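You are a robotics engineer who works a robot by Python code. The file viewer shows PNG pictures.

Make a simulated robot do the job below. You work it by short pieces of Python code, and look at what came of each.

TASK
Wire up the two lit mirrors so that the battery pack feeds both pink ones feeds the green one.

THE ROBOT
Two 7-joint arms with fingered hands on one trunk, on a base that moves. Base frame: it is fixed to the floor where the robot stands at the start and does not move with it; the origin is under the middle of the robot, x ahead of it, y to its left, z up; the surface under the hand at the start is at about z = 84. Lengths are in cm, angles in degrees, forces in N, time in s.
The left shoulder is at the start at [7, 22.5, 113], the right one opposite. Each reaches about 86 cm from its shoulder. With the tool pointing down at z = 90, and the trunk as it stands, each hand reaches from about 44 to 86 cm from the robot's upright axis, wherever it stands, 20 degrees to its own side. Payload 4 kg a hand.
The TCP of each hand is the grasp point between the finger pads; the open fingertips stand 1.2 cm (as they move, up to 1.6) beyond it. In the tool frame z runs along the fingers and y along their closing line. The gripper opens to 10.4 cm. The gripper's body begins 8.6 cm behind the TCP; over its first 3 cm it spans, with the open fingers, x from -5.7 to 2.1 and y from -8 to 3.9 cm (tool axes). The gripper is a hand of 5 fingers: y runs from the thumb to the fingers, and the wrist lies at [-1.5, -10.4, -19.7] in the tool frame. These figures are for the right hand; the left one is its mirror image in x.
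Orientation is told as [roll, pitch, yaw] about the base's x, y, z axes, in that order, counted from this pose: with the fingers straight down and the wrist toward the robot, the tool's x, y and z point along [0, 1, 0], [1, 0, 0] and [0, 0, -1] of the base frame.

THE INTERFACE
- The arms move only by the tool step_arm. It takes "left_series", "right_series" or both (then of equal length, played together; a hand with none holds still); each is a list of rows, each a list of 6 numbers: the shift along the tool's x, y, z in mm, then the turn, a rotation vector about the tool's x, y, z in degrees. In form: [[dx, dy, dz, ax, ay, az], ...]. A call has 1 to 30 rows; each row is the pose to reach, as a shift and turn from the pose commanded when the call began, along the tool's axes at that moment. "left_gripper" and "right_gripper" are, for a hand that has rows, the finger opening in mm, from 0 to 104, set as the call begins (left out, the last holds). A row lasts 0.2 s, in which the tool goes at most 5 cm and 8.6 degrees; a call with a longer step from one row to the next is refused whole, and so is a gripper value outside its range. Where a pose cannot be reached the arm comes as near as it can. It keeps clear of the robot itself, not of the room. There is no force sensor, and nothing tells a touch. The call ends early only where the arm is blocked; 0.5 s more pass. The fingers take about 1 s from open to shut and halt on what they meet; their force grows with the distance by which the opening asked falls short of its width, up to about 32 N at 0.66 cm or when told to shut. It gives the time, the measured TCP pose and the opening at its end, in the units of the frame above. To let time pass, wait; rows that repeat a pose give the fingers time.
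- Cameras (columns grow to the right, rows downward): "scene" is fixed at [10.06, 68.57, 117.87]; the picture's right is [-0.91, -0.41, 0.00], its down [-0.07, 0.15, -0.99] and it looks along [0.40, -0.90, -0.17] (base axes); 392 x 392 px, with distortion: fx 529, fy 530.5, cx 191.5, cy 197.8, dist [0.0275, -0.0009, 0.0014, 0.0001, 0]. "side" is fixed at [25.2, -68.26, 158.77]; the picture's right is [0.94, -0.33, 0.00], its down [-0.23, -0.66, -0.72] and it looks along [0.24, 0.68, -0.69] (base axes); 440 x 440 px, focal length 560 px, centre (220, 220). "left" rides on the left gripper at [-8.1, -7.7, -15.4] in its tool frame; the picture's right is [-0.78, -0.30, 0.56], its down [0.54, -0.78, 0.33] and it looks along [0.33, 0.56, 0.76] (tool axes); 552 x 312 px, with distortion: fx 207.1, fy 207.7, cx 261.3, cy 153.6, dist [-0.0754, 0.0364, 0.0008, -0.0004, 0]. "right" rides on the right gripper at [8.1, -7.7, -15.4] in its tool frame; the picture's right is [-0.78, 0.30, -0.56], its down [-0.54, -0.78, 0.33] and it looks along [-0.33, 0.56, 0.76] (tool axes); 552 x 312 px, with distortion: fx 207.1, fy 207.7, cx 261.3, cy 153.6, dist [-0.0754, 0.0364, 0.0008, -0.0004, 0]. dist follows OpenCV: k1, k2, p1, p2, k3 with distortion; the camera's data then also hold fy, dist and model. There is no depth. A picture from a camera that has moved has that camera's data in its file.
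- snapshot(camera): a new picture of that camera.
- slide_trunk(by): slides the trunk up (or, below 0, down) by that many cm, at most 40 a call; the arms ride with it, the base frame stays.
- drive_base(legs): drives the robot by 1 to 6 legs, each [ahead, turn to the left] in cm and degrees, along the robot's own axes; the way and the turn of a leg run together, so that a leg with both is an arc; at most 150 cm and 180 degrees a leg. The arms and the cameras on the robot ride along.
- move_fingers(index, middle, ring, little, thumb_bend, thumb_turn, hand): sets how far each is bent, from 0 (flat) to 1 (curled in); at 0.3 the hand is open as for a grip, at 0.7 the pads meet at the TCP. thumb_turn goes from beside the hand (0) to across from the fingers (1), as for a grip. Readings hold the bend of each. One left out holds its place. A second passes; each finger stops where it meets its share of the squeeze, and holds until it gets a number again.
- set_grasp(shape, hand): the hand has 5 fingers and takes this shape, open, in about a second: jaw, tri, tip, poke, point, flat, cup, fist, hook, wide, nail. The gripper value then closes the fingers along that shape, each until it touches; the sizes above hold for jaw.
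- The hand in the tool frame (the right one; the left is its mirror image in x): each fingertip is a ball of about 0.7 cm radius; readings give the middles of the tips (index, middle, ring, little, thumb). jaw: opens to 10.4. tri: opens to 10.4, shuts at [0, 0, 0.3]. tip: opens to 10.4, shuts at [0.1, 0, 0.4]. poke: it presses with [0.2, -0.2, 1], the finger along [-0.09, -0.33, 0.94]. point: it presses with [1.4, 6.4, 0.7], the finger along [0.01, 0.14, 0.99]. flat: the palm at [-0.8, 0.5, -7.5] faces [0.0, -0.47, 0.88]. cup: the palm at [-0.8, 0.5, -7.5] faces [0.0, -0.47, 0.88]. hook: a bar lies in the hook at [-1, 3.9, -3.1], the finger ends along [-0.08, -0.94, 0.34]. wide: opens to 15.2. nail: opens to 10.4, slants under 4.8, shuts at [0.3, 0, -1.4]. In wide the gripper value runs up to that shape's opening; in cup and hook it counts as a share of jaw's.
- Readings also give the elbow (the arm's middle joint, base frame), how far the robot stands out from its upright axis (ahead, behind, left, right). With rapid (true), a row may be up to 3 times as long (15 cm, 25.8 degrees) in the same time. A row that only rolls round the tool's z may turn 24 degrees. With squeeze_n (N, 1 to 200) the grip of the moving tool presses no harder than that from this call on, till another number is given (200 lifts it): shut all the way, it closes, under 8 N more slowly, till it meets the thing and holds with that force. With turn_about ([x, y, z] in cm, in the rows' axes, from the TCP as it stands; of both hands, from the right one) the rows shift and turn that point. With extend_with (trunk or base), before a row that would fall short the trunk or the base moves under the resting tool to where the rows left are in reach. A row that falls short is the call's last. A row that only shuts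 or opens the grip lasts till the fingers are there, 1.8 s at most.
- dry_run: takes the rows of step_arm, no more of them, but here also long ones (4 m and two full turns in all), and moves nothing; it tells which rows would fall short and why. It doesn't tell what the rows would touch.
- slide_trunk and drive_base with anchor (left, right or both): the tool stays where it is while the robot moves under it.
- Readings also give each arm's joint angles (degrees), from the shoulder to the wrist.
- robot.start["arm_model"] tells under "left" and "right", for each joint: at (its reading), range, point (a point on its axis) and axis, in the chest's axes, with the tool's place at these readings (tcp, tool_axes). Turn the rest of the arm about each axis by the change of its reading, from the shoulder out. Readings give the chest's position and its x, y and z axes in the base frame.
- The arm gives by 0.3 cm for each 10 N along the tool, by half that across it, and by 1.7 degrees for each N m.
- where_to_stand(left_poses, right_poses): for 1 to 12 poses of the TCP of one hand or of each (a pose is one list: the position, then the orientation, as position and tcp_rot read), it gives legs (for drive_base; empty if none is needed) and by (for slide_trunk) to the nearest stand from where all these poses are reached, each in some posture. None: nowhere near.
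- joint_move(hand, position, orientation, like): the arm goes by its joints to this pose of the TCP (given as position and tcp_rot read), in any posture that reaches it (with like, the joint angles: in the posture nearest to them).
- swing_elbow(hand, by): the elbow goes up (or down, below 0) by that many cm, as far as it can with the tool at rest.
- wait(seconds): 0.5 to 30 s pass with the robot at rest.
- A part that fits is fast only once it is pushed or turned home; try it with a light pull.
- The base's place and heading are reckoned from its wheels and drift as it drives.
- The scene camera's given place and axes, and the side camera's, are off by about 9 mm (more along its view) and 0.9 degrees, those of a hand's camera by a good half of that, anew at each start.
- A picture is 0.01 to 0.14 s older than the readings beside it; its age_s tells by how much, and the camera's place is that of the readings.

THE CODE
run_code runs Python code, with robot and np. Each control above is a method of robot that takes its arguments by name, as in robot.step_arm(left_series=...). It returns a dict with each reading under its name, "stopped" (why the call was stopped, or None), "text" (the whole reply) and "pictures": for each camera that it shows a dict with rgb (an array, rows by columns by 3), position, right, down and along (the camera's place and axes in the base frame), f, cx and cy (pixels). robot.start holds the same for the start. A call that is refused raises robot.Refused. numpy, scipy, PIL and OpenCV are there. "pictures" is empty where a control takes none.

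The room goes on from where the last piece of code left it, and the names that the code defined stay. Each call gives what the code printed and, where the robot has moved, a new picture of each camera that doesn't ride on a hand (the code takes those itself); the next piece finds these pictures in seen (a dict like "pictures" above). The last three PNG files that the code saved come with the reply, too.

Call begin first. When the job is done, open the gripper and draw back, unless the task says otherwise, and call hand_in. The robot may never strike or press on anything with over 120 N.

Request:
begin()

```text
The code runs in /workdir/runs/start0.
clock: 0.0
left_position: [49.27, 12.45, 115.22]
left_tcp_rot: [-0.1, 0.0, 0.1]
left_opening: 10.37
left_shape: jaw
left_bend: [0.3, 0.3, 0.3, 0.3, 0.3, 0.97]
left_fingertips: [[-0.58, 5.86, 0.29], [1.17, 5.88, 0.37], [2.75, 5.98, -0.01], [4.34, 5.65, -1.91], [-0.1, -5.98, 0.23]]
left_joint angles: [95.9, 33.0, -54.0, 110.8, 70.3, -114.3, 65.4]
left_elbow: [35.13, 39.18, 117.08]
right_position: [41.3, -29.69, 121.33]
right_tcp_rot: [0.0, -0.1, -0.1]
right_opening: 10.33
right_shape: jaw
right_bend: [0.3, 0.3, 0.3, 0.3, 0.3, 0.97]
right_fingertips: [[0.57, 5.82, 0.28], [-1.15, 5.85, 0.4], [-2.83, 5.87, -0.02], [-4.32, 5.7, -1.91], [0.03, -5.92, 0.12]]
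right_joint angles: [3.8, 123.2, 34.0, 114.9, -66.3, 75.5, -139.3]
right_elbow: [7.21, -49.47, 132.35]
trunk travel left (down, up): [-62.5, 31.5]
robot x, y, heading: [-0.35, 0.12, 0.0]
stands out: [56.9, 27.0, 46.8, 57.6]
chest position: [0.04, 0.01, 112.89]
chest axes: [[1.0, 0.0, -0.0002], [0.0, 1.0, 0.0001], [0.0002, -0.0001, 1.0]]
at 0 s; pictures: scene, side
```

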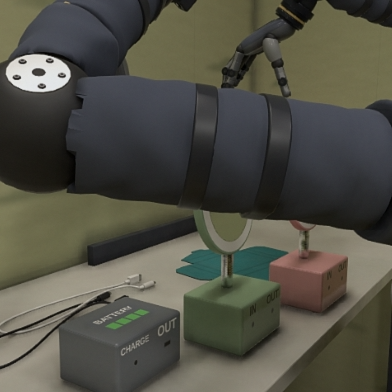

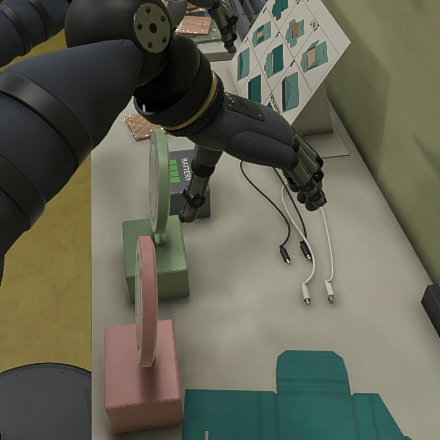

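```python
from PIL import Image
import json
def save(p,name,scale=2):
    im=Image.fromarray(np.asarray(p['rgb']).astype(np.uint8))
    im=im.resize((im.width*scale,im.height*scale),Image.LANCZOS); im.save(name)
print(robot.start.keys())
print(robot.start['arm_model'])
for c in ['left','right']:
    r=robot.snapshot(camera=c)
    p=r['pictures'][c]
    print({k:v for k,v in p.items() if k!='rgb'})
    save(p,c+'.png')
save(robot.start['pictures']['side'],'side.png')
print(r['text'])
```

```text
dict_keys(['stopped', 'text', 'clock', 'left_position', 'left_tcp_rot', 'left_opening', 'left_shape', 'left_bend', 'left_fingertips', 'left_joint angles', 'left_elbow', 'right_position', 'right_tcp_rot', 'right_opening', 'right_shape', 'right_bend', 'right_fingertips', 'right_joint angles', 'right_elbow', 'trunk travel left (down, up)', 'robot x, y, heading', 'stands out', 'chest position', 'chest axes', 'pictures', 'arm_model'])
{'left': {'at': [95.87, 33.03, -54.05, 110.85, 70.32, -114.26, 65.35], 'range': [[-66.0, 170.0], [-23.0, 147.0], [-147.0, 147.0], [2.0, 144.0], [-164.0, 164.0], [-115.0, 115.0], [-172.0, 172.0]], 'point': [[6.98, 15.51, 0.01], [6.98, 22.51, 0.01], [15.24, 27.9, 0.86], [35.26, 39.14, 4.1], [37.66, 31.46, 10.24], [38.86, 14.0, 21.99], [42.17, 14.0, 17.59]], 'axis': [[0.0, -1.0, 0.0001], [-0.1024, 0.0001, 0.9947], [-0.8339, -0.5451, -0.0858], [0.4013, -0.4922, -0.7724], [-0.0572, 0.8282, -0.5575], [-0.7257, -0.418, -0.5465], [-0.6016, 0.0, 0.7988]], 'slides': [False, False, False, False, False, False, False], 'tcp': [49.3, 12.5, 2.26], 'tool_axes': [[-0.0009, 1.0, -0.0007], [1.0, 0.0009, -0.0003], [-0.0003, -0.0007, -1.0]]}, 'right': {'at': [3.81, 123.24, 34.03, 114.95, -66.31, 75.5, -139.25], 'range': [[-66.0, 170.0], [-23.0, 147.0], [-147.0, 147.0], [2.0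, 144.0], [-164.0, 164.0], [-115.0, 115.0], [-172.0, 172.0]], 'point': [[6.98, -15.49, 0.01], [6.98, -22.49, 0.01], [6.62, -30.77, 5.42], [7.37, -49.48, 19.11], [15.28, -44.48, 22.95], [30.82, -31.18, 28.06], [34.13, -31.18, 23.67]], 'axis': [[0.0, -1.0, 0.0001], [-0.9978, 0.0, -0.0666], [-0.0365, -0.8363, 0.547], [-0.6046, 0.4543, 0.6543], [0.7369, 0.631, 0.2427], [-0.52, 0.7584, -0.393], [0.6028, -0.0002, -0.7979]], 'slides': [False, False, False, False, False, False, False], 'tcp': [41.29, -29.67, 8.35], 'tool_axes': [[0.0011, 1.0, 0.0006], [1.0, -0.0011, 0.0012], [0.0012, 0.0006, -1.0]]}}
{'position': array([ 41.57,   4.24, 130.76]), 'right': array([-0.2955, -0.7769, -0.556 ]), 'down': array([-0.7776,  0.5337, -0.3325]), 'along': array([ 0.5551,  0.334 , -0.7618]), 'f': 207.1, 'cx': 261.3, 'cy': 153.6, 'fy': 207.7, 'dist': array([-0.0754,  0.0364,  0.0008, -0.0004,  0.    ]), 'model': 'radial', 'age_s': 0.031}
{'position': array([ 33.59, -21.56, 136.81]), 'right': array([ 0.2944, -0.7772,  0.5561]), 'down': array([-0.7775, -0.5332, -0.3334]), 'along': array([ 0.5557, -0.3344, -0.7612]), 'f': 207.1, 'cx': 261.3, 'cy': 153.6, 'fy': 207.7, 'dist': array([-0.0754,  0.0364,  0.0008, -0.0004,  0.    ]), 'model': 'radial', 'age_s': 0.039}
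taken
at 0 s; pictures: left.png, right.png, side.png
```

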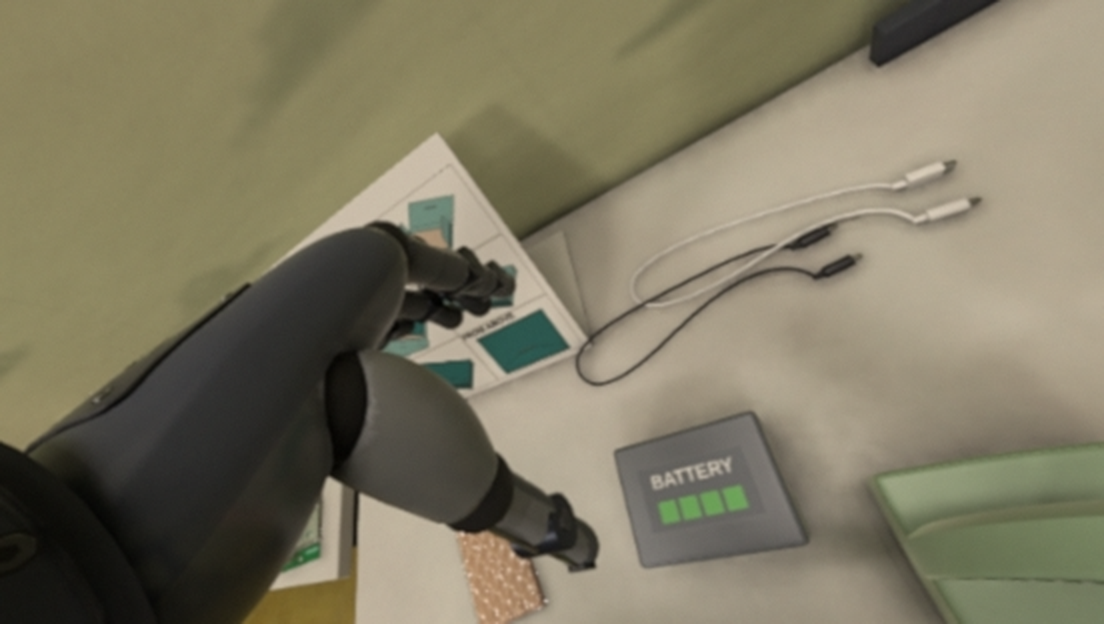

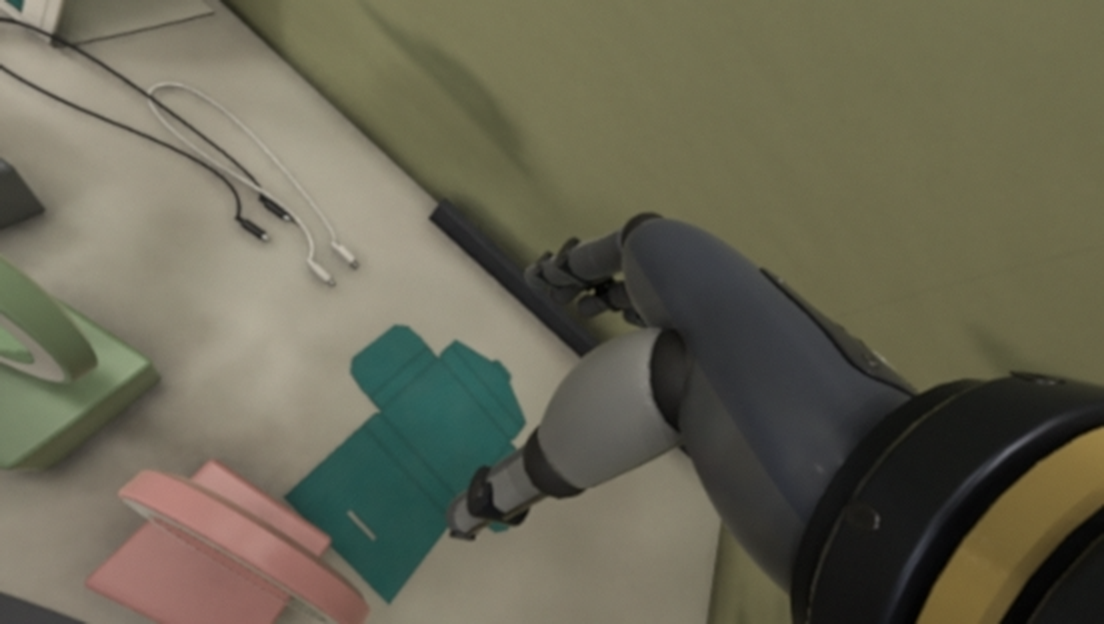

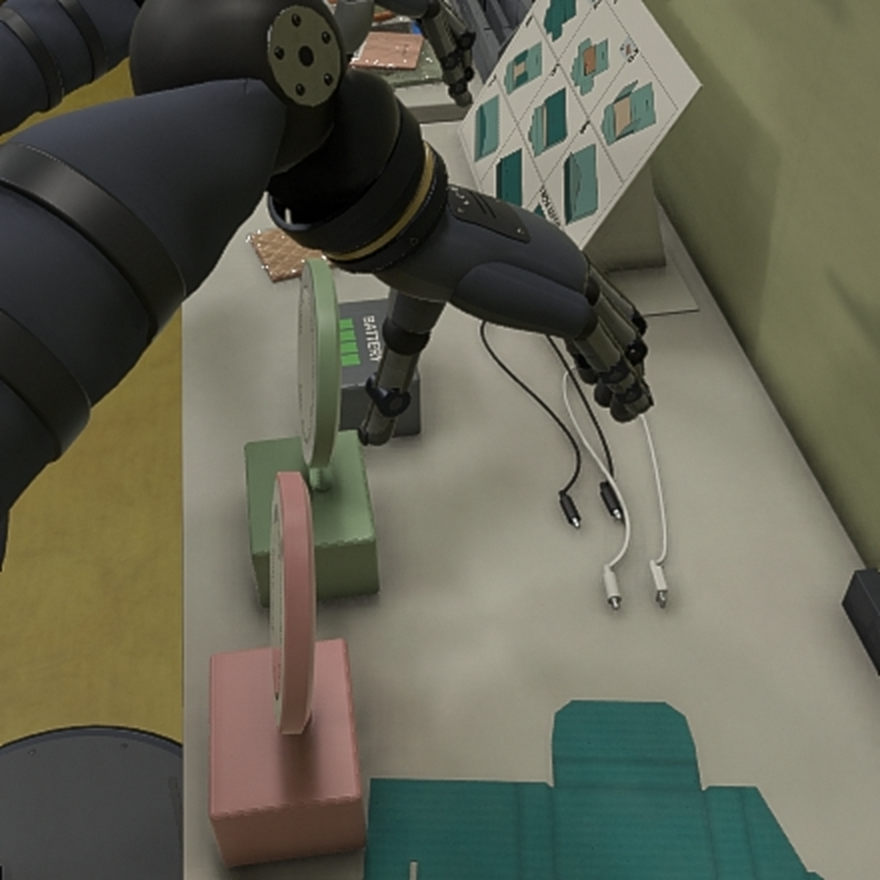

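```python
import cv2
from scipy.spatial.transform import Rotation as Rot
R0=np.array([[0,1,0],[1,0,0],[0,0,-1.]]).T
def rpy2R(r): return Rot.from_euler('xyz',r,degrees=True).as_matrix()@R0
def R2rpy(R): return Rot.from_matrix(R@R0.T).as_euler('xyz',degrees=True)
def KD(p):
    K=np.array([[p['f'],0,p['cx']],[0,p.get('fy',p['f']),p['cy']],[0,0,1.]])
    d=np.array(p.get('dist',np.zeros(5)),float)
    return K,d
def ray(p,u,v):
    K,d=KD(p)
    x=cv2.undistortPointsIter(np.array([[[u,v]]],float),K,d,None,None,(cv2.TERM_CRITERIA_COUNT|cv2.TERM_CRITERIA_EPS,50,1e-8))[0,0]
    w=x[0]*np.array(p['right'])+x[1]*np.array(p['down'])+np.array(p['along'])
    return np.array(p['position'],float),w/np.linalg.norm(w)
def onz(p,u,v,z):
    o,w=ray(p,u,v); return o+w*(z-o[2])/w[2]
def onx(p,u,v,x):
    o,w=ray(p,u,v); return o+w*(x-o[0])/w[0]
def proj(p,P):
    K,d=KD(p); P=np.atleast_2d(np.array(P,float))-np.array(p['position'])
    C=np.stack([P@np.array(p['right']),P@np.array(p['down']),P@np.array(p['along'])],1)
    return cv2.projectPoints(C,np.zeros(3),np.zeros(3),K,d)[0][:,0]
def tri(obs):
    A=np.zeros((3,3));b=np.zeros(3);rs=[]
    for p,u,v in obs:
        o,w=ray(p,u,v);M=np.eye(3)-np.outer(w,w);A+=M;b+=M@o;rs.append((o,M))
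    P=np.linalg.solve(A,b)
    return P,[round(float(np.linalg.norm(M@(P-o))),2) for o,M in rs]
def crop(p,box,name,scale=6,grid=10):
    from PIL import ImageDraw
    im=Image.fromarray(np.asarray(p['rgb']).astype(np.uint8)).crop(box)
    im=im.resize((im.width*scale,im.height*scale),Image.BICUBIC)
    d=ImageDraw.Draw(im)
    if grid:
        for u in range((box[0]//grid+1)*grid,box[2],grid):
            x=(u-box[0]+.5)*scale; d.line([(x,0),(x,8)],fill='yellow'); d.text((x+2,8),str(u),fill='yellow')
        for v in range((box[1]//grid+1)*grid,box[3],grid):
            y=(v-box[1]+.5)*scale; d.line([(0,y),(8,y)],fill='yellow'); d.text((10,y-5),str(v),fill='yellow')
    im.save(name)
np.set_printoptions(precision=2,suppress=True)
S0=robot.start['pictures']['scene'];D0=robot.start['pictures']['side']
L0=robot.snapshot(camera='left')['pictures']['left'];Rr0=robot.snapshot(camera='right')['pictures']['right']
crop(S0,(0,200,392,392),'a.png',4,20)
crop(D0,(260,230,360,320),'b.png',10,10)
crop(L0,(380,60,510,160),'c.png',8,10)
for n,(u,v) in dict(w1=(307,301),w2=(331,300),b1=(288,261),b2=(309,258)).items(): print(n,onz(D0,u,v,84.4))
for n,(u,v) in dict(w1=(490,100),w2=(477,82),b1=(430,128),b2=(418,113)).items(): print(n,onz(L0,u,v,84.4))
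for n,(u,v) in dict(w1=(167,142),w2=(178,133),b1=(134,119),b2=(145,109)).items(): print(n,onz(Rr0,u,v,84.4))
```

```text
w1 [ 57.97 -18.69  84.4 ]
w2 [ 61.84 -19.82  84.4 ]
b1 [58.68 -9.49 84.4 ]
b2 [ 62.52 -10.08  84.4 ]
w1 [ 56.63 -20.53  84.4 ]
w2 [ 60.74 -21.81  84.4 ]
b1 [ 57.36 -11.03  84.4 ]
b2 [ 61.31 -11.49  84.4 ]
w1 [ 57.93 -18.68  84.4 ]
w2 [ 61.83 -19.61  84.4 ]
b1 [58.6  -9.29 84.4 ]
b2 [62.6  -9.61 84.4 ]
at 0 s; pictures: a.png, b.png, c.png
```

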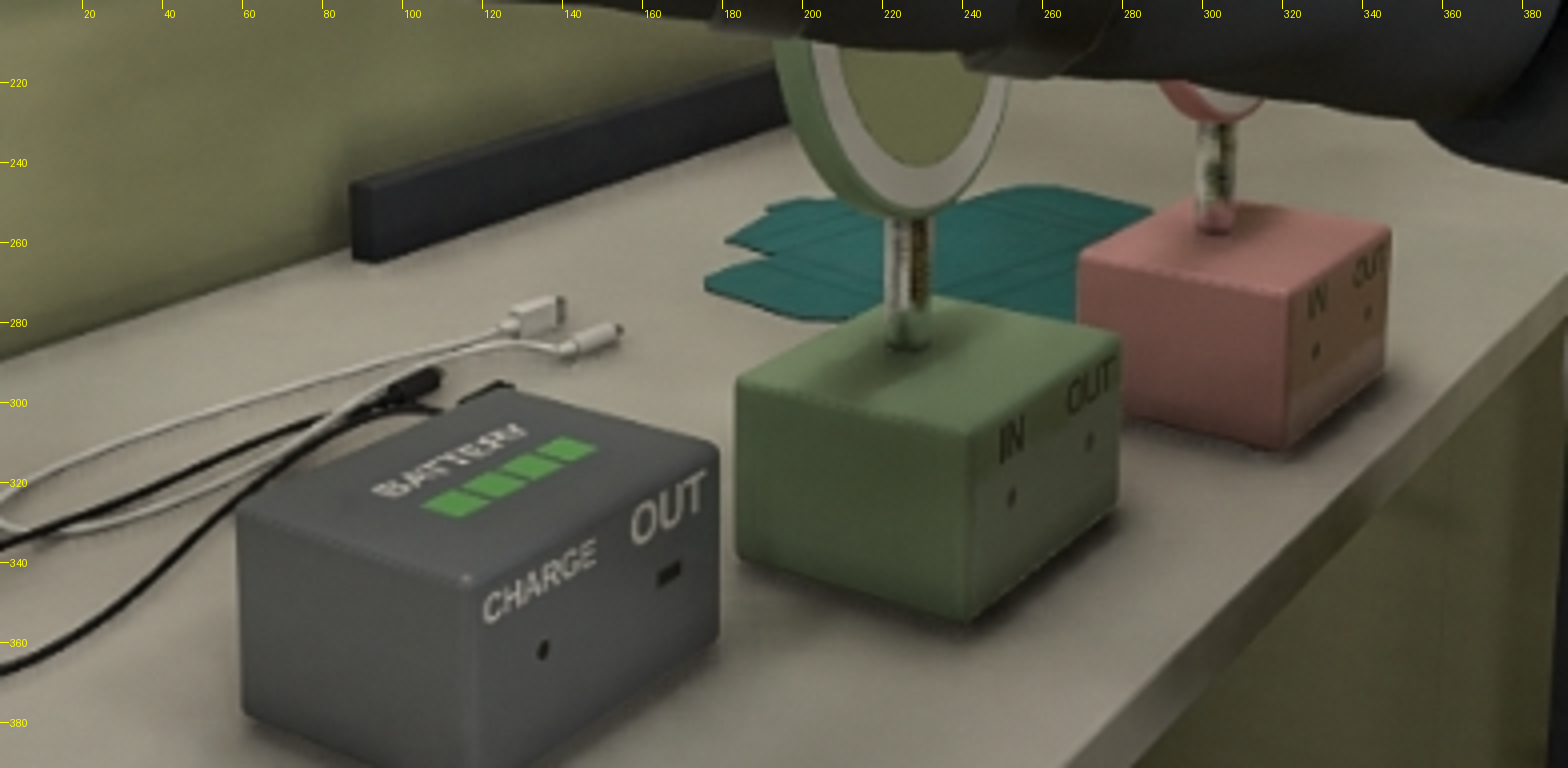

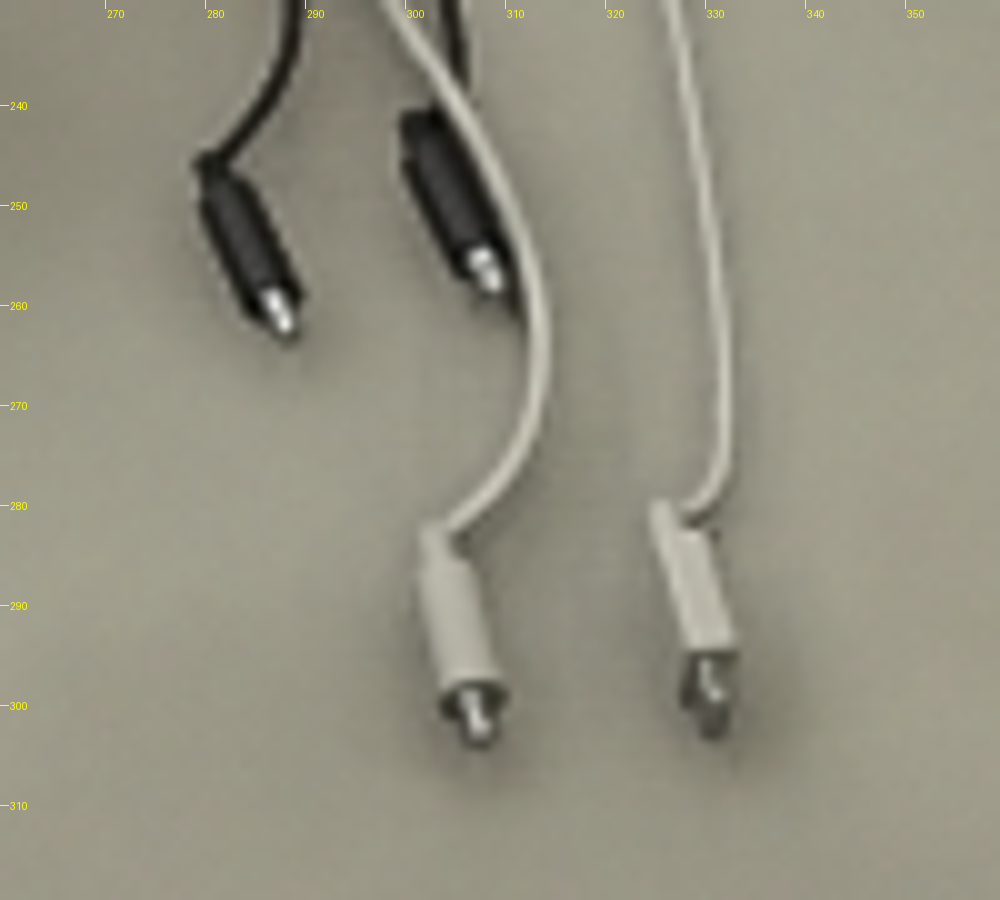

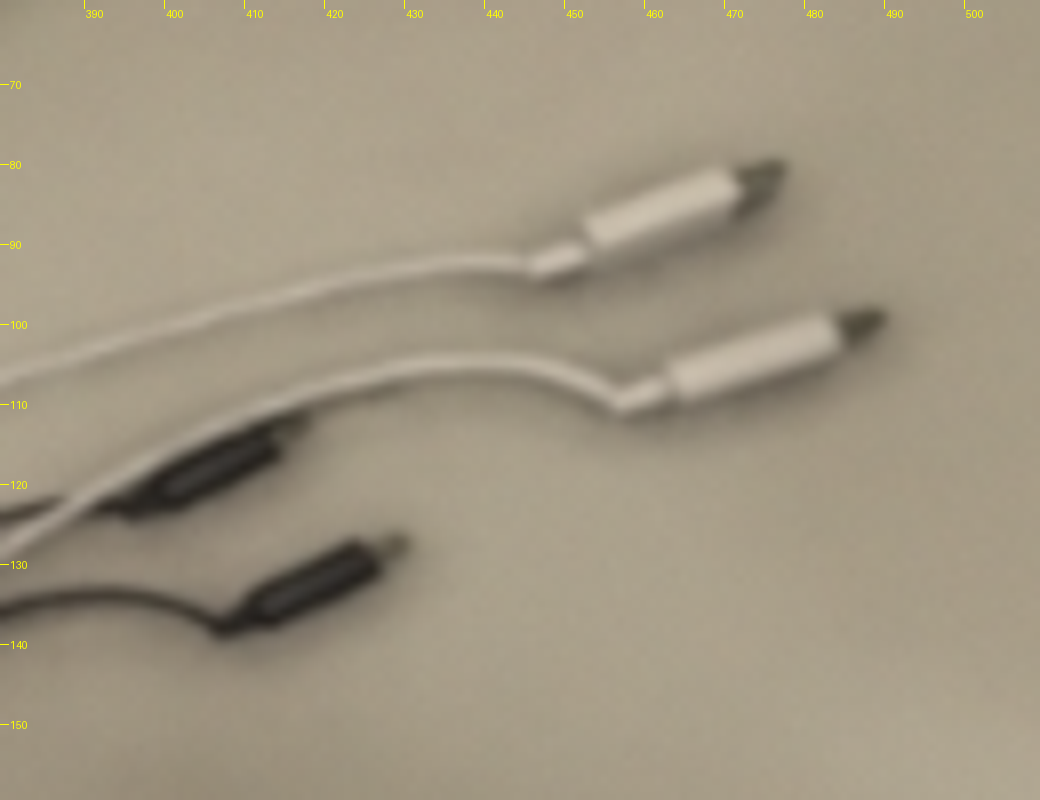

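```python
print('table edge',onz(D0,91.5,200,84),onz(D0,91.5,430,84), onz(S0,392,270,84),onz(S0,268,390,84))
print('table back',onz(D0,335,105,84),onz(D0,435,280,84))
print('green bottom',onz(D0,130,301.5,84),onz(D0,189,296,84),onz(S0,241,355,84),onz(S0,184,339,84),onz(S0,279,327,84))
print('pink bottom',onz(D0,112,432,84),onz(D0,181,425,84),onz(S0,321,312,84),onz(S0,346,291,84))
print('batt bottom',onz(D0,210,217,84),onz(S0,60,377,84),onz(S0,179,359,84))
print('green top',tri([(D0,122.5,221.5),(S0,241,308)]),tri([(D0,181,216),(S0,183,294)]),tri([(D0,125,278),(S0,280,283)]))
print('pink top',tri([(D0,105,328),(S0,321,272)]),tri([(D0,173,320),(S0,269,264)]),tri([(D0,105,406),(S0,347,257)]))
print('batt top',tri([(L0,404,271),(S0,179,311)]),tri([(L0,322,283),(S0,116,344)]),tri([(L0,308,225),(S0,58,327)]),tri([(L0,376,205),(S0,125,296)]))
print('mirror top', onx(D0,157,130,38.5), onx(D0,145,238,36))
r=robot.snapshot(camera='side'); print(r.keys())
import time
```

```text
table edge [28.57 18.76 84.  ] [ 20.2 -28.8  84. ] [ 15.71 -48.39  84.  ] [26.15  9.82 84.  ]
table back [90.84 33.69 84.  ] [ 81.05 -21.64  84.  ]
green bottom [30.19 -8.7  84.  ] [ 39.83 -10.86  84.  ] [32.16  2.37 84.  ] [41.6   0.94 84.  ] [29.81 -9.19 84.  ]
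pink bottom [ 22.82 -30.03  84.  ] [ 32.1  -32.22  84.  ] [ 24.97 -18.23  84.  ] [ 22.66 -30.74  84.  ]
batt bottom [49.34  6.25 84.  ] [51.37 17.6  84.  ] [39.54  7.   84.  ]
green top (array([32.19,  3.03, 91.13]), [0.16, 0.16]) (array([42.04,  0.93, 91.07]), [0.3, 0.3]) (array([29.96, -9.54, 91.07]), [0.04, 0.04])
pink top (array([ 25.19, -17.86,  91.07]), [0.03, 0.03]) (array([ 34.76, -19.67,  90.82]), [0.2, 0.2]) (array([ 22.76, -29.78,  90.85]), [0.12, 0.12])
batt top (array([38.79,  7.15, 91.1 ]), [0.58, 0.58]) (array([40.88, 19.75, 91.27]), [0.49, 0.49]) (array([50.54, 18.05, 90.92]), [0.39, 0.39]) (array([48.46,  5.41, 91.09]), [0.43, 0.43])
mirror top [ 38.5   -3.77 113.33] [36.    4.15 84.76]
dict_keys(['stopped', 'text', 'taken', 'pictures'])
at 0 s; pictures: none, as the robot has not moved
```

```python
from scipy.optimize import least_squares
AM=robot.start['arm_model']
ST=dict(robot.start)
CMD={h:(np.array(ST[h+'_position'],float),rpy2R(ST[h+'_tcp_rot'])) for h in ['left','right']}
def upd(r):
    for k,v in r.items():
        if k not in('pictures',): ST[k]=v
    if r.get('stopped'): print('STOPPED:',r['stopped'])
    return r
def pose(h): return np.array(ST[h+'_position'],float),rpy2R(ST[h+'_tcp_rot'])
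def fk(h,q):
    m=AM[h];R=np.eye(3);t=np.zeros(3);pts=[]
    for i in range(7):
        a=np.array(m['axis'][i]);a/=np.linalg.norm(a);p=np.array(m['point'][i])
        pts.append(R@p+t)
        Ri=Rot.from_rotvec(a*np.radians(q[i]-m['at'][i])).as_matrix()
        t=t+R@(p-Ri@p);R=R@Ri
    return R@np.array(m['tcp'])+t,R@np.array(m['tool_axes']).T,np.array(pts)
def chest(): return np.array(ST['chest position'],float),np.array(ST['chest axes'],float).T
def ik(h,P,R,q0=None,ch=None,margin=4,w=0.002):
    c,C=ch if ch is not None else chest()
    Pl=C.T@(np.array(P)-c);Rl=C.T@R
    rg=np.array(AM[h]['range']);lo=rg[:,0]+margin;hi=rg[:,1]-margin
    q0=np.clip(np.array(q0 if q0 is not None else ST[h+'_joint angles'],float),lo+.01,hi-.01)
    def f(q):
        p,r,_=fk(h,q)
        return np.r_[p-Pl,Rot.from_matrix(r@Rl.T).as_rotvec()*30,w*(q-q0)]
    s=least_squares(f,q0,bounds=(lo,hi),max_nfev=60)
    return s.x,np.linalg.norm(s.fun[:6]),(C@fk(h,s.x)[2].T).T+c
def iks(h,P,R,ch=None,n=12,seed=0):
    rg=np.array(AM[h]['range']);rs=np.random.RandomState(seed);out=[]
    for i in range(n):
        q,e,pts=ik(h,P,R,rs.uniform(rg[:,0],rg[:,1]),ch)
        if e<0.1: out.append((q,pts))
    return out
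for h in ['left','right']:
    p,r,pts=fk(h,ST[h+'_joint angles']);print(p,pts)
    print('in tool', (r.T@(pts-p).T).T, r.T@np.array(AM[h]['axis'][6]))
print(robot.dry_run(right_series=[[0,0,-50,0,0,0]]))
```

```text
[49.31 12.5   2.31] [[ 6.98 15.51  0.01]
 [ 6.98 22.51  0.01]
 [15.24 27.9   0.86]
 [35.27 39.13  4.12]
 [37.66 31.45 10.27]
 [38.86 14.   22.03]
 [42.17 14.   17.64]]
in tool [[  3.11 -42.32   2.29]
 [ 10.11 -42.31   2.27]
 [ 15.48 -34.03   1.41]
 [ 26.66 -13.98  -1.85]
 [ 18.97 -11.6   -7.99]
 [  1.5  -10.44 -19.73]
 [  1.5   -7.13 -15.33]] [-0.  -0.6 -0.8]
[ 41.31 -29.7    8.35] [[  6.98 -15.49   0.01]
 [  6.98 -22.49   0.01]
 [  6.62 -30.77   5.41]
 [  7.38 -49.49  19.09]
 [ 15.29 -44.5   22.93]
 [ 30.84 -31.22  28.06]
 [ 34.15 -31.22  23.67]]
in tool [[ 14.16 -34.35   8.33]
 [  7.16 -34.34   8.32]
 [ -1.12 -34.69   2.9 ]
 [-19.82 -33.9  -10.8 ]
 [-14.82 -25.99 -14.63]
 [ -1.51 -10.44 -19.72]
 [ -1.51  -7.14 -15.33]] [-0.   0.6  0.8]
{'stopped': None, 'text': 'every row is in reach\nright fingertips at the last pose, as now bent (base frame): [[47.1, -29.1, 126.0], [47.2, -30.8, 125.9], [47.2, -32.5, 126.3], [47.0, -34.0, 128.2], [35.4, -29.7, 126.1]]', 'every row is in reach': '', 'right fingertips at the last pose, as now bent (base frame)': [[47.1, -29.1, 126.0], [47.2, -30.8, 125.9], [47.2, -32.5, 126.3], [47.0, -34.0, 128.2], [35.4, -29.7, 126.1]], 'pictures': {}}
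at 0 s; pictures: scene, side
```

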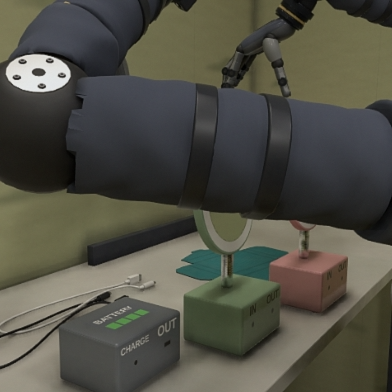

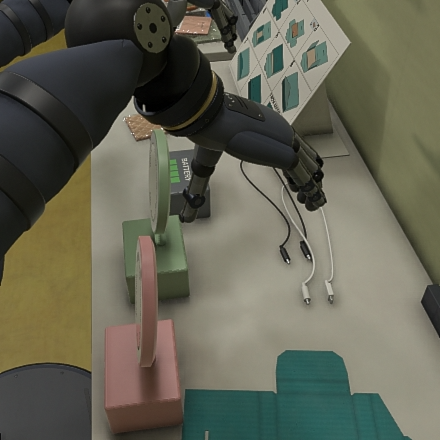

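```python
r=upd(robot.slide_trunk(by=15))
print(r['text'])
def rows_to(h,P,R,step=3.0,ang=6.0,n=None,frm=None):
    p0,r0=frm if frm is not None else pose(h)
    d=r0.T@(np.array(P,float)-p0); rv=Rot.from_matrix(r0.T@R).as_rotvec(degrees=True)
    if n is None: n=max(1,int(np.ceil(max(np.linalg.norm(d)/step,np.linalg.norm(rv)/ang))))
    return [list(map(float,np.r_[d*10*(i+1)/n,rv*(i+1)/n])) for i in range(n)]
def grip(h,g,sq=None,n=1):
    kw={h+'_series':[[0,0,0,0,0,0]]*n,h+'_gripper':g}
    if sq is not None: kw['squeeze_n']=sq
    return upd(robot.step_arm(**kw))
def snap(c): return robot.snapshot(camera=c)['pictures'][c]
ims=[]
for sh in ['tri','tip','nail']:
    upd(robot.set_grasp(shape=sh,hand='left'))
    row=[]
    for g in [40,20,10]:
        grip('left',g)
        print(sh,g,ST['left_opening'],ST['left_bend'],ST['left_fingertips'])
        if g!=20: row.append(snap('left')['rgb'])
    ims.append(np.hstack(row))
Image.fromarray(np.vstack(ims).astype(np.uint8)).save('a.png')
```

```text
clock: 2.4
left_position: [49.48, 12.43, 130.11]
left_tcp_rot: [-0.1, 0.0, 0.1]
left_opening: 10.37
left_shape: jaw
left_bend: [0.3, 0.3, 0.3, 0.3, 0.3, 0.97]
left_fingertips: [[-0.58, 5.86, 0.29], [1.17, 5.88, 0.37], [2.75, 5.98, -0.01], [4.34, 5.65, -1.91], [-0.1, -5.98, 0.23]]
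left_joint angles: [95.7, 33.0, -54.1, 110.9, 70.2, -114.2, 65.4]
left_elbow: [35.28, 39.1, 131.95]
right_position: [41.35, -29.71, 136.33]
right_tcp_rot: [0.1, -0.1, 0.0]
right_opening: 10.33
right_shape: jaw
right_bend: [0.3, 0.3, 0.3, 0.3, 0.3, 0.97]
right_fingertips: [[0.57, 5.82, 0.28], [-1.15, 5.85, 0.4], [-2.83, 5.87, -0.02], [-4.32, 5.7, -1.91], [0.03, -5.92, 0.12]]
right_joint angles: [3.8, 123.1, 33.9, 115.1, -66.4, 75.4, -139.2]
right_elbow: [7.57, -49.58, 147.21]
trunk travel left (down, up): [-77.5, 16.5]
robot x, y, heading: [-0.35, 0.12, 0.0]
stands out: [57.0, 27.0, 46.7, 57.6]
chest position: [-0.02, -0.08, 128.05]
chest axes: [[1.0, 0.0, -0.0004], [0.0, 1.0, 0.0002], [0.0004, -0.0002, 1.0]]
tri 40 4.04 [0.55, 0.55, 0.95, 0.96, 0.53, 1.0] [[-0.85, 2.7, 0.41], [0.81, 2.73, 0.47], [2.47, -0.65, -5.47], [3.49, -0.8, -6.17], [-0.06, -2.7, 0.33]]
tri 20 1.89 [0.63, 0.63, 0.95, 0.96, 0.63, 1.0] [[-0.77, 1.62, 0.46], [0.88, 1.51, 0.27], [2.44, -0.7, -5.58], [3.49, -0.8, -6.17], [-0.04, -1.5, 0.14]]
tri 10 0.95 [0.7, 0.69, 0.96, 0.97, 0.67, 1.0] [[-0.79, 0.93, 0.37], [0.9, 1.0, 0.33], [2.44, -0.7, -5.58], [3.73, -0.81, -6.26], [-0.01, -0.69, 0.15]]
tip 40 3.85 [0.54, 0.93, 0.95, 0.96, 0.55, 1.0] [[0.04, 2.68, 0.35], [0.88, -0.39, -4.76], [2.46, -0.67, -5.54], [3.66, -0.78, -6.26], [-0.03, -2.85, 0.33]]
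tip 20 1.71 [0.64, 0.93, 0.95, 0.96, 0.63, 1.0] [[-0.16, 1.34, 0.39], [0.88, -0.39, -4.76], [2.64, -0.74, -5.59], [3.66, -0.78, -6.26], [0.03, -1.52, 0.3]]
tip 10 0.8 [0.65, 0.93, 0.95, 0.96, 0.68, 1.0] [[-0.06, 1.22, 0.44], [0.88, -0.39, -4.76], [2.55, -0.73, -5.42], [3.66, -0.78, -6.26], [0.01, -1.09, 0.28]]
nail 40 4.04 [0.65, 0.93, 0.95, 0.96, 0.44, 1.0] [[-0.03, 2.59, -1.41], [0.88, -0.39, -4.76], [2.55, -0.73, -5.42], [3.61, -0.99, -6.24], [-0.18, -2.72, -1.54]]
nail 20 2.01 [0.72, 0.93, 0.95, 0.96, 0.5, 1.0] [[-0.28, 1.71, -1.4], [0.88, -0.39, -4.76], [2.55, -0.73, -5.42], [3.54, -0.83, -6.17], [-0.3, -1.85, -1.49]]
nail 10 0.99 [0.74, 0.93, 0.95, 0.96, 0.5, 1.0] [[-0.35, 1.23, -1.3], [0.88, -0.39, -4.76], [2.55, -0.73, -5.42], [3.54, -0.83, -6.17], [-0.25, -1.27, -1.44]]
at 18 s; pictures: scene, side, a.png
```

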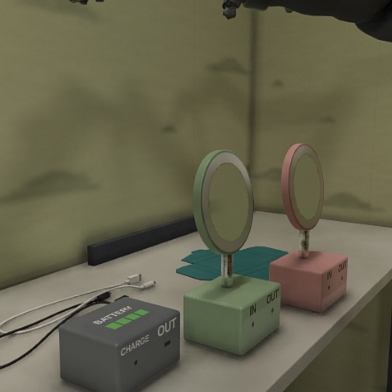

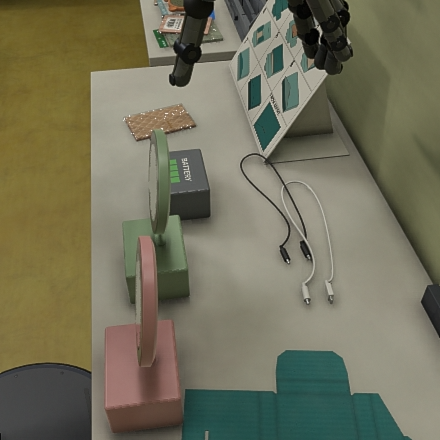

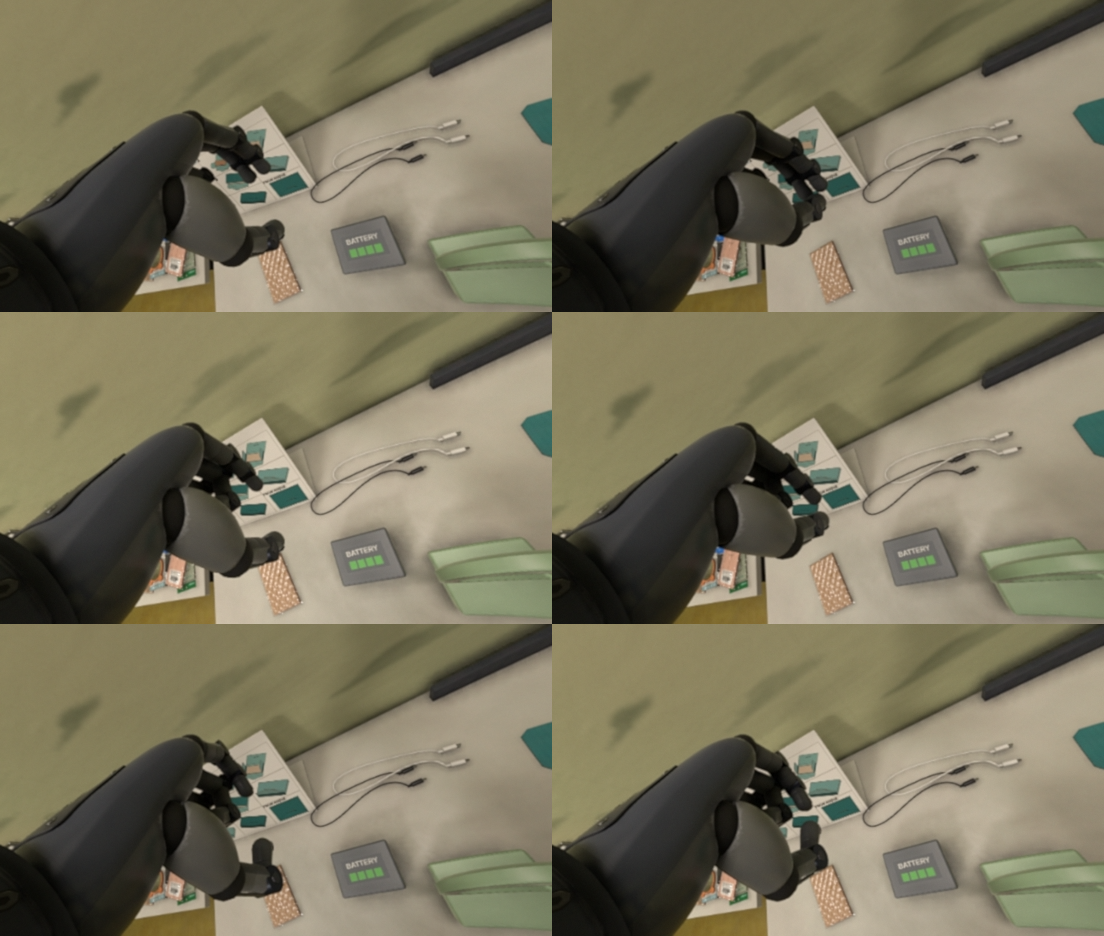

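```python
S1=seen['scene'];D1=seen['side']
print('stand',tri([(D1,267,162),(L0,294,170)]),tri([(D1,351,42),(L0,218,67)]),onz(D1,231,65,84),onz(D1,349,155,84))
th=np.radians(-10.8);E1=np.array([np.cos(th),np.sin(th),0]);E2=np.array([-np.sin(th),np.cos(th),0]);EZ=np.array([0,0,1.])
TR=np.stack([E1,E2,EZ],1)
def onplane(p,u,v,P,n):
    o,w=ray(p,u,v); return o+w*((np.array(P)-o)@n)/(w@n)
GC=np.array([36.0,-4.3,87.5]);PC=np.array([28.8,-24.8,87.5]);BC=np.array([44.9,12.6,87.5])
for c,pts in [(GC,[(222,150),(225,255),(254,200)]),(PC,[(300,143),(303,230),(324,185)])]:
    print([TR.T@(onplane(S1,u,v,c,E1)-c*[1,1,0]) for u,v in pts])
for n,c,(u,v) in [('bOUT',BC,(166.5,343)),('bCH',BC,(135,362)),('gIN',GC,(252.3,324)),('gOUT',GC,(272,309.7)),('pIN',PC,(328.3,287)),('pOUT',PC,(341.3,277.7))]:
    P=onplane(S1,u,v,c-5*E1,E1);print(n,P,TR.T@(P-c))
print([TR.T@c for c in (GC,PC,BC)], TR.T@np.array([28.57,18.76,84]),TR.T@np.array([20.2,-28.8,84]),TR.T@np.array([81.05,-21.64,84]),TR.T@onz(D1,92,72,84), TR.T@onz(D1,125,120,84), TR.T@onz(D1,135,140,84), TR.T@onz(D1,196,125,84))
```

```text
stand (array([65.64, 17.65, 84.51]), [0.43, 0.43]) (array([ 80.2 ,  15.39, 110.47]), [0.19, 0.19]) [73.66 60.66 84.  ] [84.3  14.78 84.  ]
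[array([ -0.  ,   3.22, 112.13]), array([ 0.  ,  2.1 , 96.68]), array([ -0.  ,  -6.56, 103.64])]
[array([  0.  ,   5.23, 112.2 ]), array([ 0.  ,  2.68, 96.9 ]), array([  0.  ,  -6.48, 103.77])]
bOUT [39.48 10.86 87.96] [-5.   -2.73  0.46]
bCH [40.64 16.94 87.9 ] [-5.    3.46  0.4 ]
gIN [31.58 -0.79 87.42] [-5.    2.62 -0.08]
gOUT [30.4  -6.96 87.55] [-5.   -3.66  0.05]
pIN [ 24.41 -21.16  87.55] [-5.    2.76  0.05]
pOUT [ 23.19 -27.55  87.47] [-5.   -3.75 -0.03]
[array([36.17,  2.52, 87.5 ]), array([ 32.94, -18.96,  87.5 ]), array([41.74, 20.79, 87.5 ])] [24.55 23.78 84.  ] [ 25.24 -24.5   84.  ] [83.67 -6.07 84.  ] [23.95 75.18 84.  ] [31.96 51.24 84.  ] [33.97 42.86 84.  ] [48.3  46.69 84.  ]
at 18 s; pictures: none, as the robot has not moved
```

```python
def T(a,b,z): return TR@np.array([a,b,z],float)
def toT(P): return np.array(P,float)@TR
def sdbox(Q,c,hf):
    d=np.abs(Q-np.array(c))-np.array(hf); return np.linalg.norm(np.maximum(d,0),axis=-1)+np.minimum(d.max(-1),0)
def sddisc(Q,c,r,t):
    d=Q-np.array(c); a=np.stack([np.abs(d[:,0])-t,np.hypot(d[:,1],d[:,2])-r],1); return np.linalg.norm(np.maximum(a,0),axis=-1)+np.minimum(a.max(-1),0)
OB=dict(g=[36.2,2.5],p=[32.9,-19.0],b=[41.7,20.8])
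def sdf(P):
    Q=toT(np.atleast_2d(P));o={}
    o['table']=sdbox(Q,[54.3,0,42],[29.7,76,42])
    o['wall']=85-Q[:,0]
    for k,(a,b) in OB.items():
        o[k+'box']=sdbox(Q,[a,b,87.5],[5.1,6.5,3.6])
        if k!='b':
            o[k+'disc']=sddisc(Q,[a,b,104.4],8.3,1.1); o[k+'stem']=sdbox(Q,[a,b,94],[.8,.8,3])
    n=np.array([-26,0,15.])/30
    o['stand']=np.maximum((Q-[61,0,84.5])@n,sdbox(Q,[72,51.5,97.5],[11,22.5,13.5]))
    o['bar']=sdbox(Q,[81,-35,86],[2,22,3])
    return o
HS=np.array([[-1.5,-10.4,-19.7,5.5],[-1.5,-7.1,-15.3,4.8],[-1.7,-3.8,-11.2,4.2],[-3.5,0.5,-7.5,2.4],[0.2,1,-7,2.3],[0,-4,-7,2.3],[0,-3,-3.5,1.2],[0.3,3,-3.3,1.3],[-4.3,2.5,-4,1.1],[-2.7,2.5,-3,1.1],[8.1,-7.7,-15.4,2.6],[4.5,-7.4,-15.4,2.2]])
HN=['wrist','flange','palm','kn4','kn1','thenar','thumb','index','little','ring','cam','cambar']
def handsph(h,P,R,tips=True,op=2):
    H=HS.copy();nm=list(HN)
    if tips: H=np.vstack([H,[[0,op/2+.7,.3,.8],[0,-op/2-.7,.3,.8]]]);nm+=['itip','ttip']
    if h=='left':H[:,0]*=-1
    return H[:,:3]@R.T+P,H[:,3],nm
def armsph(pts):
    s,e,w=pts[1],pts[3],pts[5]
    A=[s+(e-s)*t for t in np.linspace(.3,1,5)]+[e+(w-e)*t for t in np.linspace(.15,.9,6)]
    return np.array(A),np.array([7]*5+[6.5,6.5,6.2,6,5.5,5.5]),['up']*4+['elbow']+['fore']*6
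def clear(h,P,R,pts=None,tips=True,op=2,top=3):
    C,r,nm=handsph(h,np.array(P,float),R,tips,op)
    if pts is not None:
        a,b,c=armsph(pts);C=np.vstack([C,a]);r=np.r_[r,b];nm=nm+c
    out=[]
    for k,d in sdf(C).items():
        d=d-r;i=d.argmin();out.append((round(float(d[i]),1),k,nm[i]))
    return sorted(out)[:top]
def curpts(h):
    c,C=chest();return (C@fk(h,ST[h+'_joint angles'])[2].T).T+c
def status(h,tips=True):
    P,R=pose(h);print(h,'P',P,'T',toT(P),'rpy',ST[h+'_tcp_rot'],'op',ST[h+'_opening'],'q',ST[h+'_joint angles'],'elb',ST[h+'_elbow'],clear(h,P,R,curpts(h),tips,ST[h+'_opening']))
CAM={}
for h,p in [('left',L0),('right',Rr0)]:
    P=np.array(robot.start[h+'_position']);R=rpy2R(robot.start[h+'_tcp_rot'])
    Rc=R.T@np.stack([p['right'],p['down'],p['along']],1);Rc=Rot.from_matrix(Rc).as_matrix()
    CAM[h]=(R.T@(p['position']-P),Rc);print(CAM[h])
def lookpose(h,C,Tg,roll,uv=None):
    # camera at C, target Tg seen at pixel uv, rolled about the line of sight
    if uv is None: uv=(400,150) if h=='left' else (130,150)
    v=np.array([(uv[0]-261.3)/207.1,(uv[1]-153.6)/207.7,1]);v/=np.linalg.norm(v)
    w=np.array(Tg,float)-C;w/=np.linalg.norm(w)
    def fr(z,up):
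        x=np.cross(up,z);x/=np.linalg.norm(x);return np.stack([x,np.cross(z,x),z],1)
    A=fr(v,np.array([0,1.,0]));B=fr(w,np.array([0,0,-1.]) if abs(w[2])<.98 else np.array([-1.,0,0]))
    Rc=B@Rot.from_euler('z',roll,degrees=True).as_matrix()@A.T
    R=Rc@CAM[h][1].T
    return np.array(C,float)-R@CAM[h][0],R
def othergap(h,P,R,pts=None):
    o='left' if h=='right' else 'right'
    C,r,_=handsph(h,np.array(P,float),R,True,3)
    if pts is not None:
        a,b,_=armsph(pts);C=np.vstack([C,a]);r=np.r_[r,b]
    C2,r2,_=handsph(o,*pose(o),True,ST[o+'_opening']);a,b,_=armsph(curpts(o));C2=np.vstack([C2,a]);r2=np.r_[r2,b]
    return round(float((np.linalg.norm(C[:,None]-C2[None],axis=2)-r[:,None]-r2[None]).min()),1)
def sim(h,P,R,n=8,tips=True,op=2,q=None,frm=None):
    p0,r0=frm if frm is not None else pose(h);q=np.array(ST[h+'_joint angles']) if q is None else q;rv=Rot.from_matrix(r0.T@R).as_rotvec();worst=(99,);em=0;og=99
    for t in np.linspace(0,1,n+1)[1:]:
        p=p0+(np.array(P)-p0)*t;r=r0@Rot.from_rotvec(rv*t).as_matrix()
        q,e,pts=ik(h,p,r,q,margin=1);em=max(em,e)
        c=clear(h,p,r,pts,tips,op)[0]+(round(t,2),);og=min(og,othergap(h,p,r,pts))
        if c<worst:worst=c
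    return dict(err=round(em,2),worst=worst,og=og,q=q.round(0),elb=pts[3].round(0))
def move(h,P,R=None,step=3.0,ang=6.0,g=None,fix=0,quiet=False,**kw):
    if R is None:R=pose(h)[1]
    for it in range(1+fix):
        rows=rows_to(h,P,R,step,ang)
        while len(rows)>30:
            k={h+'_series':rows[:25]}
            if g is not None:k[h+'_gripper']=g
            r=upd(robot.step_arm(**k,**kw))
            if r['stopped']: return r
            rows=rows_to(h,P,R,step,ang)
        k={h+'_series':rows}
        if g is not None and it==0:k[h+'_gripper']=g
        r=upd(robot.step_arm(**k,**kw))
        if r['stopped']: break
    p,rr=pose(h);e=np.linalg.norm(p-P);ea=np.degrees(Rot.from_matrix(rr.T@R).magnitude())
    if not quiet or e>.5 or ea>2: print('moved',h,'err',round(e,2),round(ea,1))
    return r
def dry(h,P,R): 
    return robot.dry_run(**{h+'_series':rows_to(h,P,R,n=10)})['text']
upd(robot.set_grasp(shape='tip',hand='left'));grip('left',11)
upd(robot.set_grasp(shape='tip',hand='right'));grip('right',11)
Tg=pose('left')[0]+[0,0,3]
for roll in range(-180,180,30):
    P,R=lookpose('right',Tg+[0,-24,2],Tg,roll,uv=(100,150))
    print(roll,P,R2rpy(R),sim('right',P,R))
```

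```text
(array([ -8.22,  -7.71, -15.53]), array([[-0.78,  0.54,  0.33],
       [-0.3 , -0.78,  0.56],
       [ 0.56,  0.33,  0.76]]))
(array([  8.12,  -7.7 , -15.49]), array([[-0.78, -0.53, -0.33],
       [ 0.3 , -0.78,  0.55],
       [-0.56,  0.33,  0.76]]))
-180 [ 37.7    3.47 137.55] [-115.87   52.47  160.74] {'err': np.float64(0.0), 'worst': (19.8, 'gdisc', 'kn1', np.float64(1.0)), 'og': 3.3, 'q': array([-35., 144.,  45., 113.,  32.,  57., -67.]), 'elb': array([ 24., -41., 150.])}
-150 [ 41.1    3.91 142.8 ] [-104.86   23.78  165.22] {'err': np.float64(0.0), 'worst': (17.6, 'pdisc', 'up', np.float64(0.88)), 'og': -1.0, 'q': array([-53., 139.,  70., 103.,  24.,  58., -26.]), 'elb': array([ 28., -43., 143.])}
-120 [ 46.67   4.15 145.65] [-96.91  -5.09 164.01] {'err': np.float64(1.48), 'worst': (16.1, 'pdisc', 'up', np.float64(1.0)), 'og': -1.1, 'q': array([ -65.,  142.,   85.,   91., -159.,  -56., -171.]), 'elb': array([ 32., -41., 139.])}
-90 [ 52.93   4.12 145.35] [-86.7  -33.44 157.98] {'err': np.float64(0.0), 'worst': (16.0, 'pdisc', 'up', np.float64(1.0)), 'og': 4.4, 'q': array([ -64.,  146.,   74.,   84., -139.,  -55., -161.]), 'elb': array([ 33., -39., 140.])}
-60 [ 58.2    3.84 141.96] [-64.   -59.28 138.48] {'err': np.float64(1.14), 'worst': (15.8, 'pdisc', 'up', np.float64(1.0)), 'og': 9.2, 'q': array([ -65.,  146.,   69.,   84., -128.,  -48., -143.]), 'elb': array([ 33., -39., 139.])}
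-30 [ 61.06   3.38 136.41] [  5.22 -68.77  72.12] {'err': np.float64(1.66), 'worst': (15.7, 'pdisc', 'up', np.float64(1.0)), 'og': 10.6, 'q': array([ -65.,  146.,   62.,   86., -118.,  -40., -127.]), 'elb': array([ 33., -40., 139.])}
0 [ 60.76   2.86 130.17] [ 50.49 -48.49  29.8 ] {'err': np.float64(0.72), 'worst': (15.7, 'pdisc', 'up', np.float64(1.0)), 'og': 10.8, 'q': array([ -65.,  146.,   56.,   90., -111.,  -32., -109.]), 'elb': array([ 33., -40., 139.])}
30 [ 57.36   2.42 124.92] [ 65.27 -21.04  18.55] {'err': np.float64(0.8), 'worst': (16.1, 'pdisc', 'up', np.float64(1.0)), 'og': 11.3, 'q': array([ -62.,  146.,   49.,   98., -105.,  -24.,  -89.]), 'elb': array([ 32., -40., 140.])}
60 [ 51.79   2.18 122.07] [73.85  7.64 14.96] {'err': np.float64(1.34), 'worst': (14.6, 'gdisc', 'palm', np.float64(1.0)), 'og': 11.3, 'q': array([ -65.,  137.,   60.,  110.,   -2.,    7., -171.]), 'elb': array([ 30., -44., 138.])}
90 [ 45.53   2.21 122.38] [82.29 36.53 15.7 ] {'err': np.float64(0.0), 'worst': (9.5, 'gdisc', 'little', np.float64(1.0)), 'og': 11.3, 'q': array([ -62.,  135.,   59.,  117.,  -25.,   15., -120.]), 'elb': array([ 29., -45., 139.])}
120 [ 40.26   2.49 125.76] [99.16 64.67 26.62] {'err': np.float64(0.0), 'worst': (7.9, 'gdisc', 'little', np.float64(1.0)), 'og': 11.5, 'q': array([ -50.,  136.,   52.,  121.,   -6.,   26., -104.]), 'elb': array([ 27., -44., 143.])}
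150 [ 37.4    2.95 131.32] [-161.19   77.5   120.93] {'err': np.float64(0.0), 'worst': (14.0, 'gdisc', 'kn1', np.float64(1.0)), 'og': 9.3, 'q': array([-39., 140.,  47., 120.,  16.,  42., -89.]), 'elb': array([ 25., -43., 147.])}
at 23 s; pictures: scene, side
```

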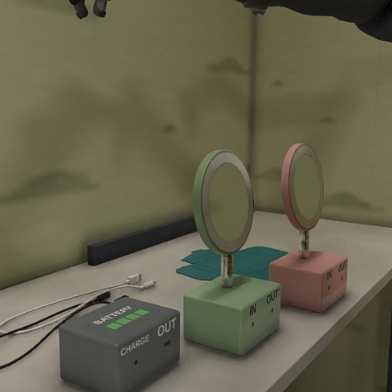

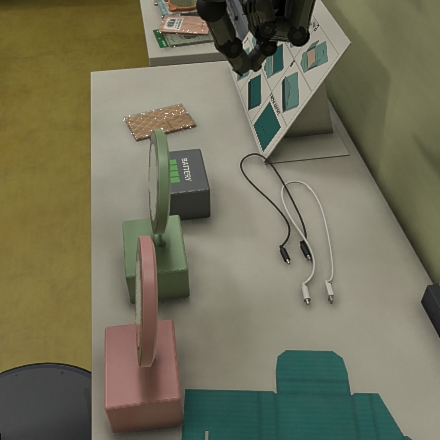

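```python
c=np.array(D1['position']);al=np.array(D1['along'])
P=c+al*34+np.array(D1['right'])*5+np.array(D1['down'])*4;print(P)
w=(P-c)/np.linalg.norm(P-c)
def frame(x=None,y=None,z=None,first='x'):
    n=lambda v:np.array(v,float)/np.linalg.norm(v)
    if y is None:
        if first=='x': x=n(x);z=n(z-x*(x@z))
        else: z=n(z);x=n(x-z*(x@z))
        y=np.cross(z,x)
    elif x is None:
        if first=='y': y=n(y);z=n(z-y*(y@z))
        else: z=n(z);y=n(y-z*(y@z))
        x=np.cross(y,z)
    else:
        if first=='x': x=n(x);y=n(y-x*(x@y))
        else: y=n(y);x=n(x-y*(x@y))
        z=np.cross(x,y)
    return np.stack([x,y,z],1)
Ra=frame(x=w,z=np.array([0.3,0,-1.]));print(R2rpy(Ra),sim('right',P,Ra),dry('right',P,Ra))
Rb=frame(y=-w,z=np.array([1,0,-.5]),first='y');print(R2rpy(Rb),sim('right',P,Rb),dry('right',P,Rb))
Rc=frame(y=w,z=np.array([1,0,-.5]),first='y');print(R2rpy(Rc),sim('right',P,Rc),dry('right',P,Rc))
```

```text
[ 37.11 -49.46 132.28]
[-52.94 -16.36 -11.9 ] {'err': np.float64(0.0), 'worst': (18.4, 'pdisc', 'cam', np.float64(1.0)), 'og': 22.7, 'q': array([  23.,  121.,   -2.,  139., -126.,   92., -135.]), 'elb': array([  2., -51., 145.])} every row is in reach
right fingertips at the last pose, as now bent (base frame): [[37.4, -49.6, 132.2], [36.3, -45.9, 135.8], [35.5, -46.1, 137.4], [35.0, -46.1, 138.6], [36.4, -49.3, 132.1]]
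[  95.95  -49.97 -122.35] {'err': np.float64(6.95), 'worst': (-1.8, 'pdisc', 'fore', np.float64(1.0)), 'og': 24.7, 'q': array([  20.,  -13.,   51.,  143., -163.,   24., -171.]), 'elb': array([ 19., -16.,  98.])} right hand would fall short: row 4, 5, 6, 7, 8, 9, 10 (row 4: joint 4 at its end (1 is at the shoulder); short by 0.3 cm and 2.0 degrees; the last pose is in reach with the trunk moved by 10.0 cm; with extend_with the robot looks for a place from which the rows are in reach)
right fingertips at the last pose, as now bent (base frame): [[37.1, -49.6, 132.7], [32.5, -47.6, 131.1], [31.5, -48.2, 129.8], [30.5, -48.6, 129.0], [37.3, -49.1, 131.9]]
[-95.95  49.97  57.65] {'err': np.float64(15.35), 'worst': (21.1, 'pdisc', 'up', np.float64(0.38)), 'og': 23.6, 'q': array([  21.,  146.,  -26.,  143., -163.,   29., -171.]), 'elb': array([ -1., -42., 154.])} right hand would fall short: row 4, 5, 6, 7, 8, 9, 10 (row 4: joint 7 at its end (1 is at the shoulder); short by 1.8 cm and 13.0 degrees; another posture of the arm reaches the last pose; with extend_with the robot looks for a place from which the rows are in reach)
right fingertips at the last pose, as now bent (base frame): [[37.2, -49.5, 132.0], [32.8, -46.8, 132.9], [32.6, -45.5, 134.1], [32.3, -44.5, 134.8], [36.8, -50.0, 132.8]]
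at 23 s; pictures: scene, side
```

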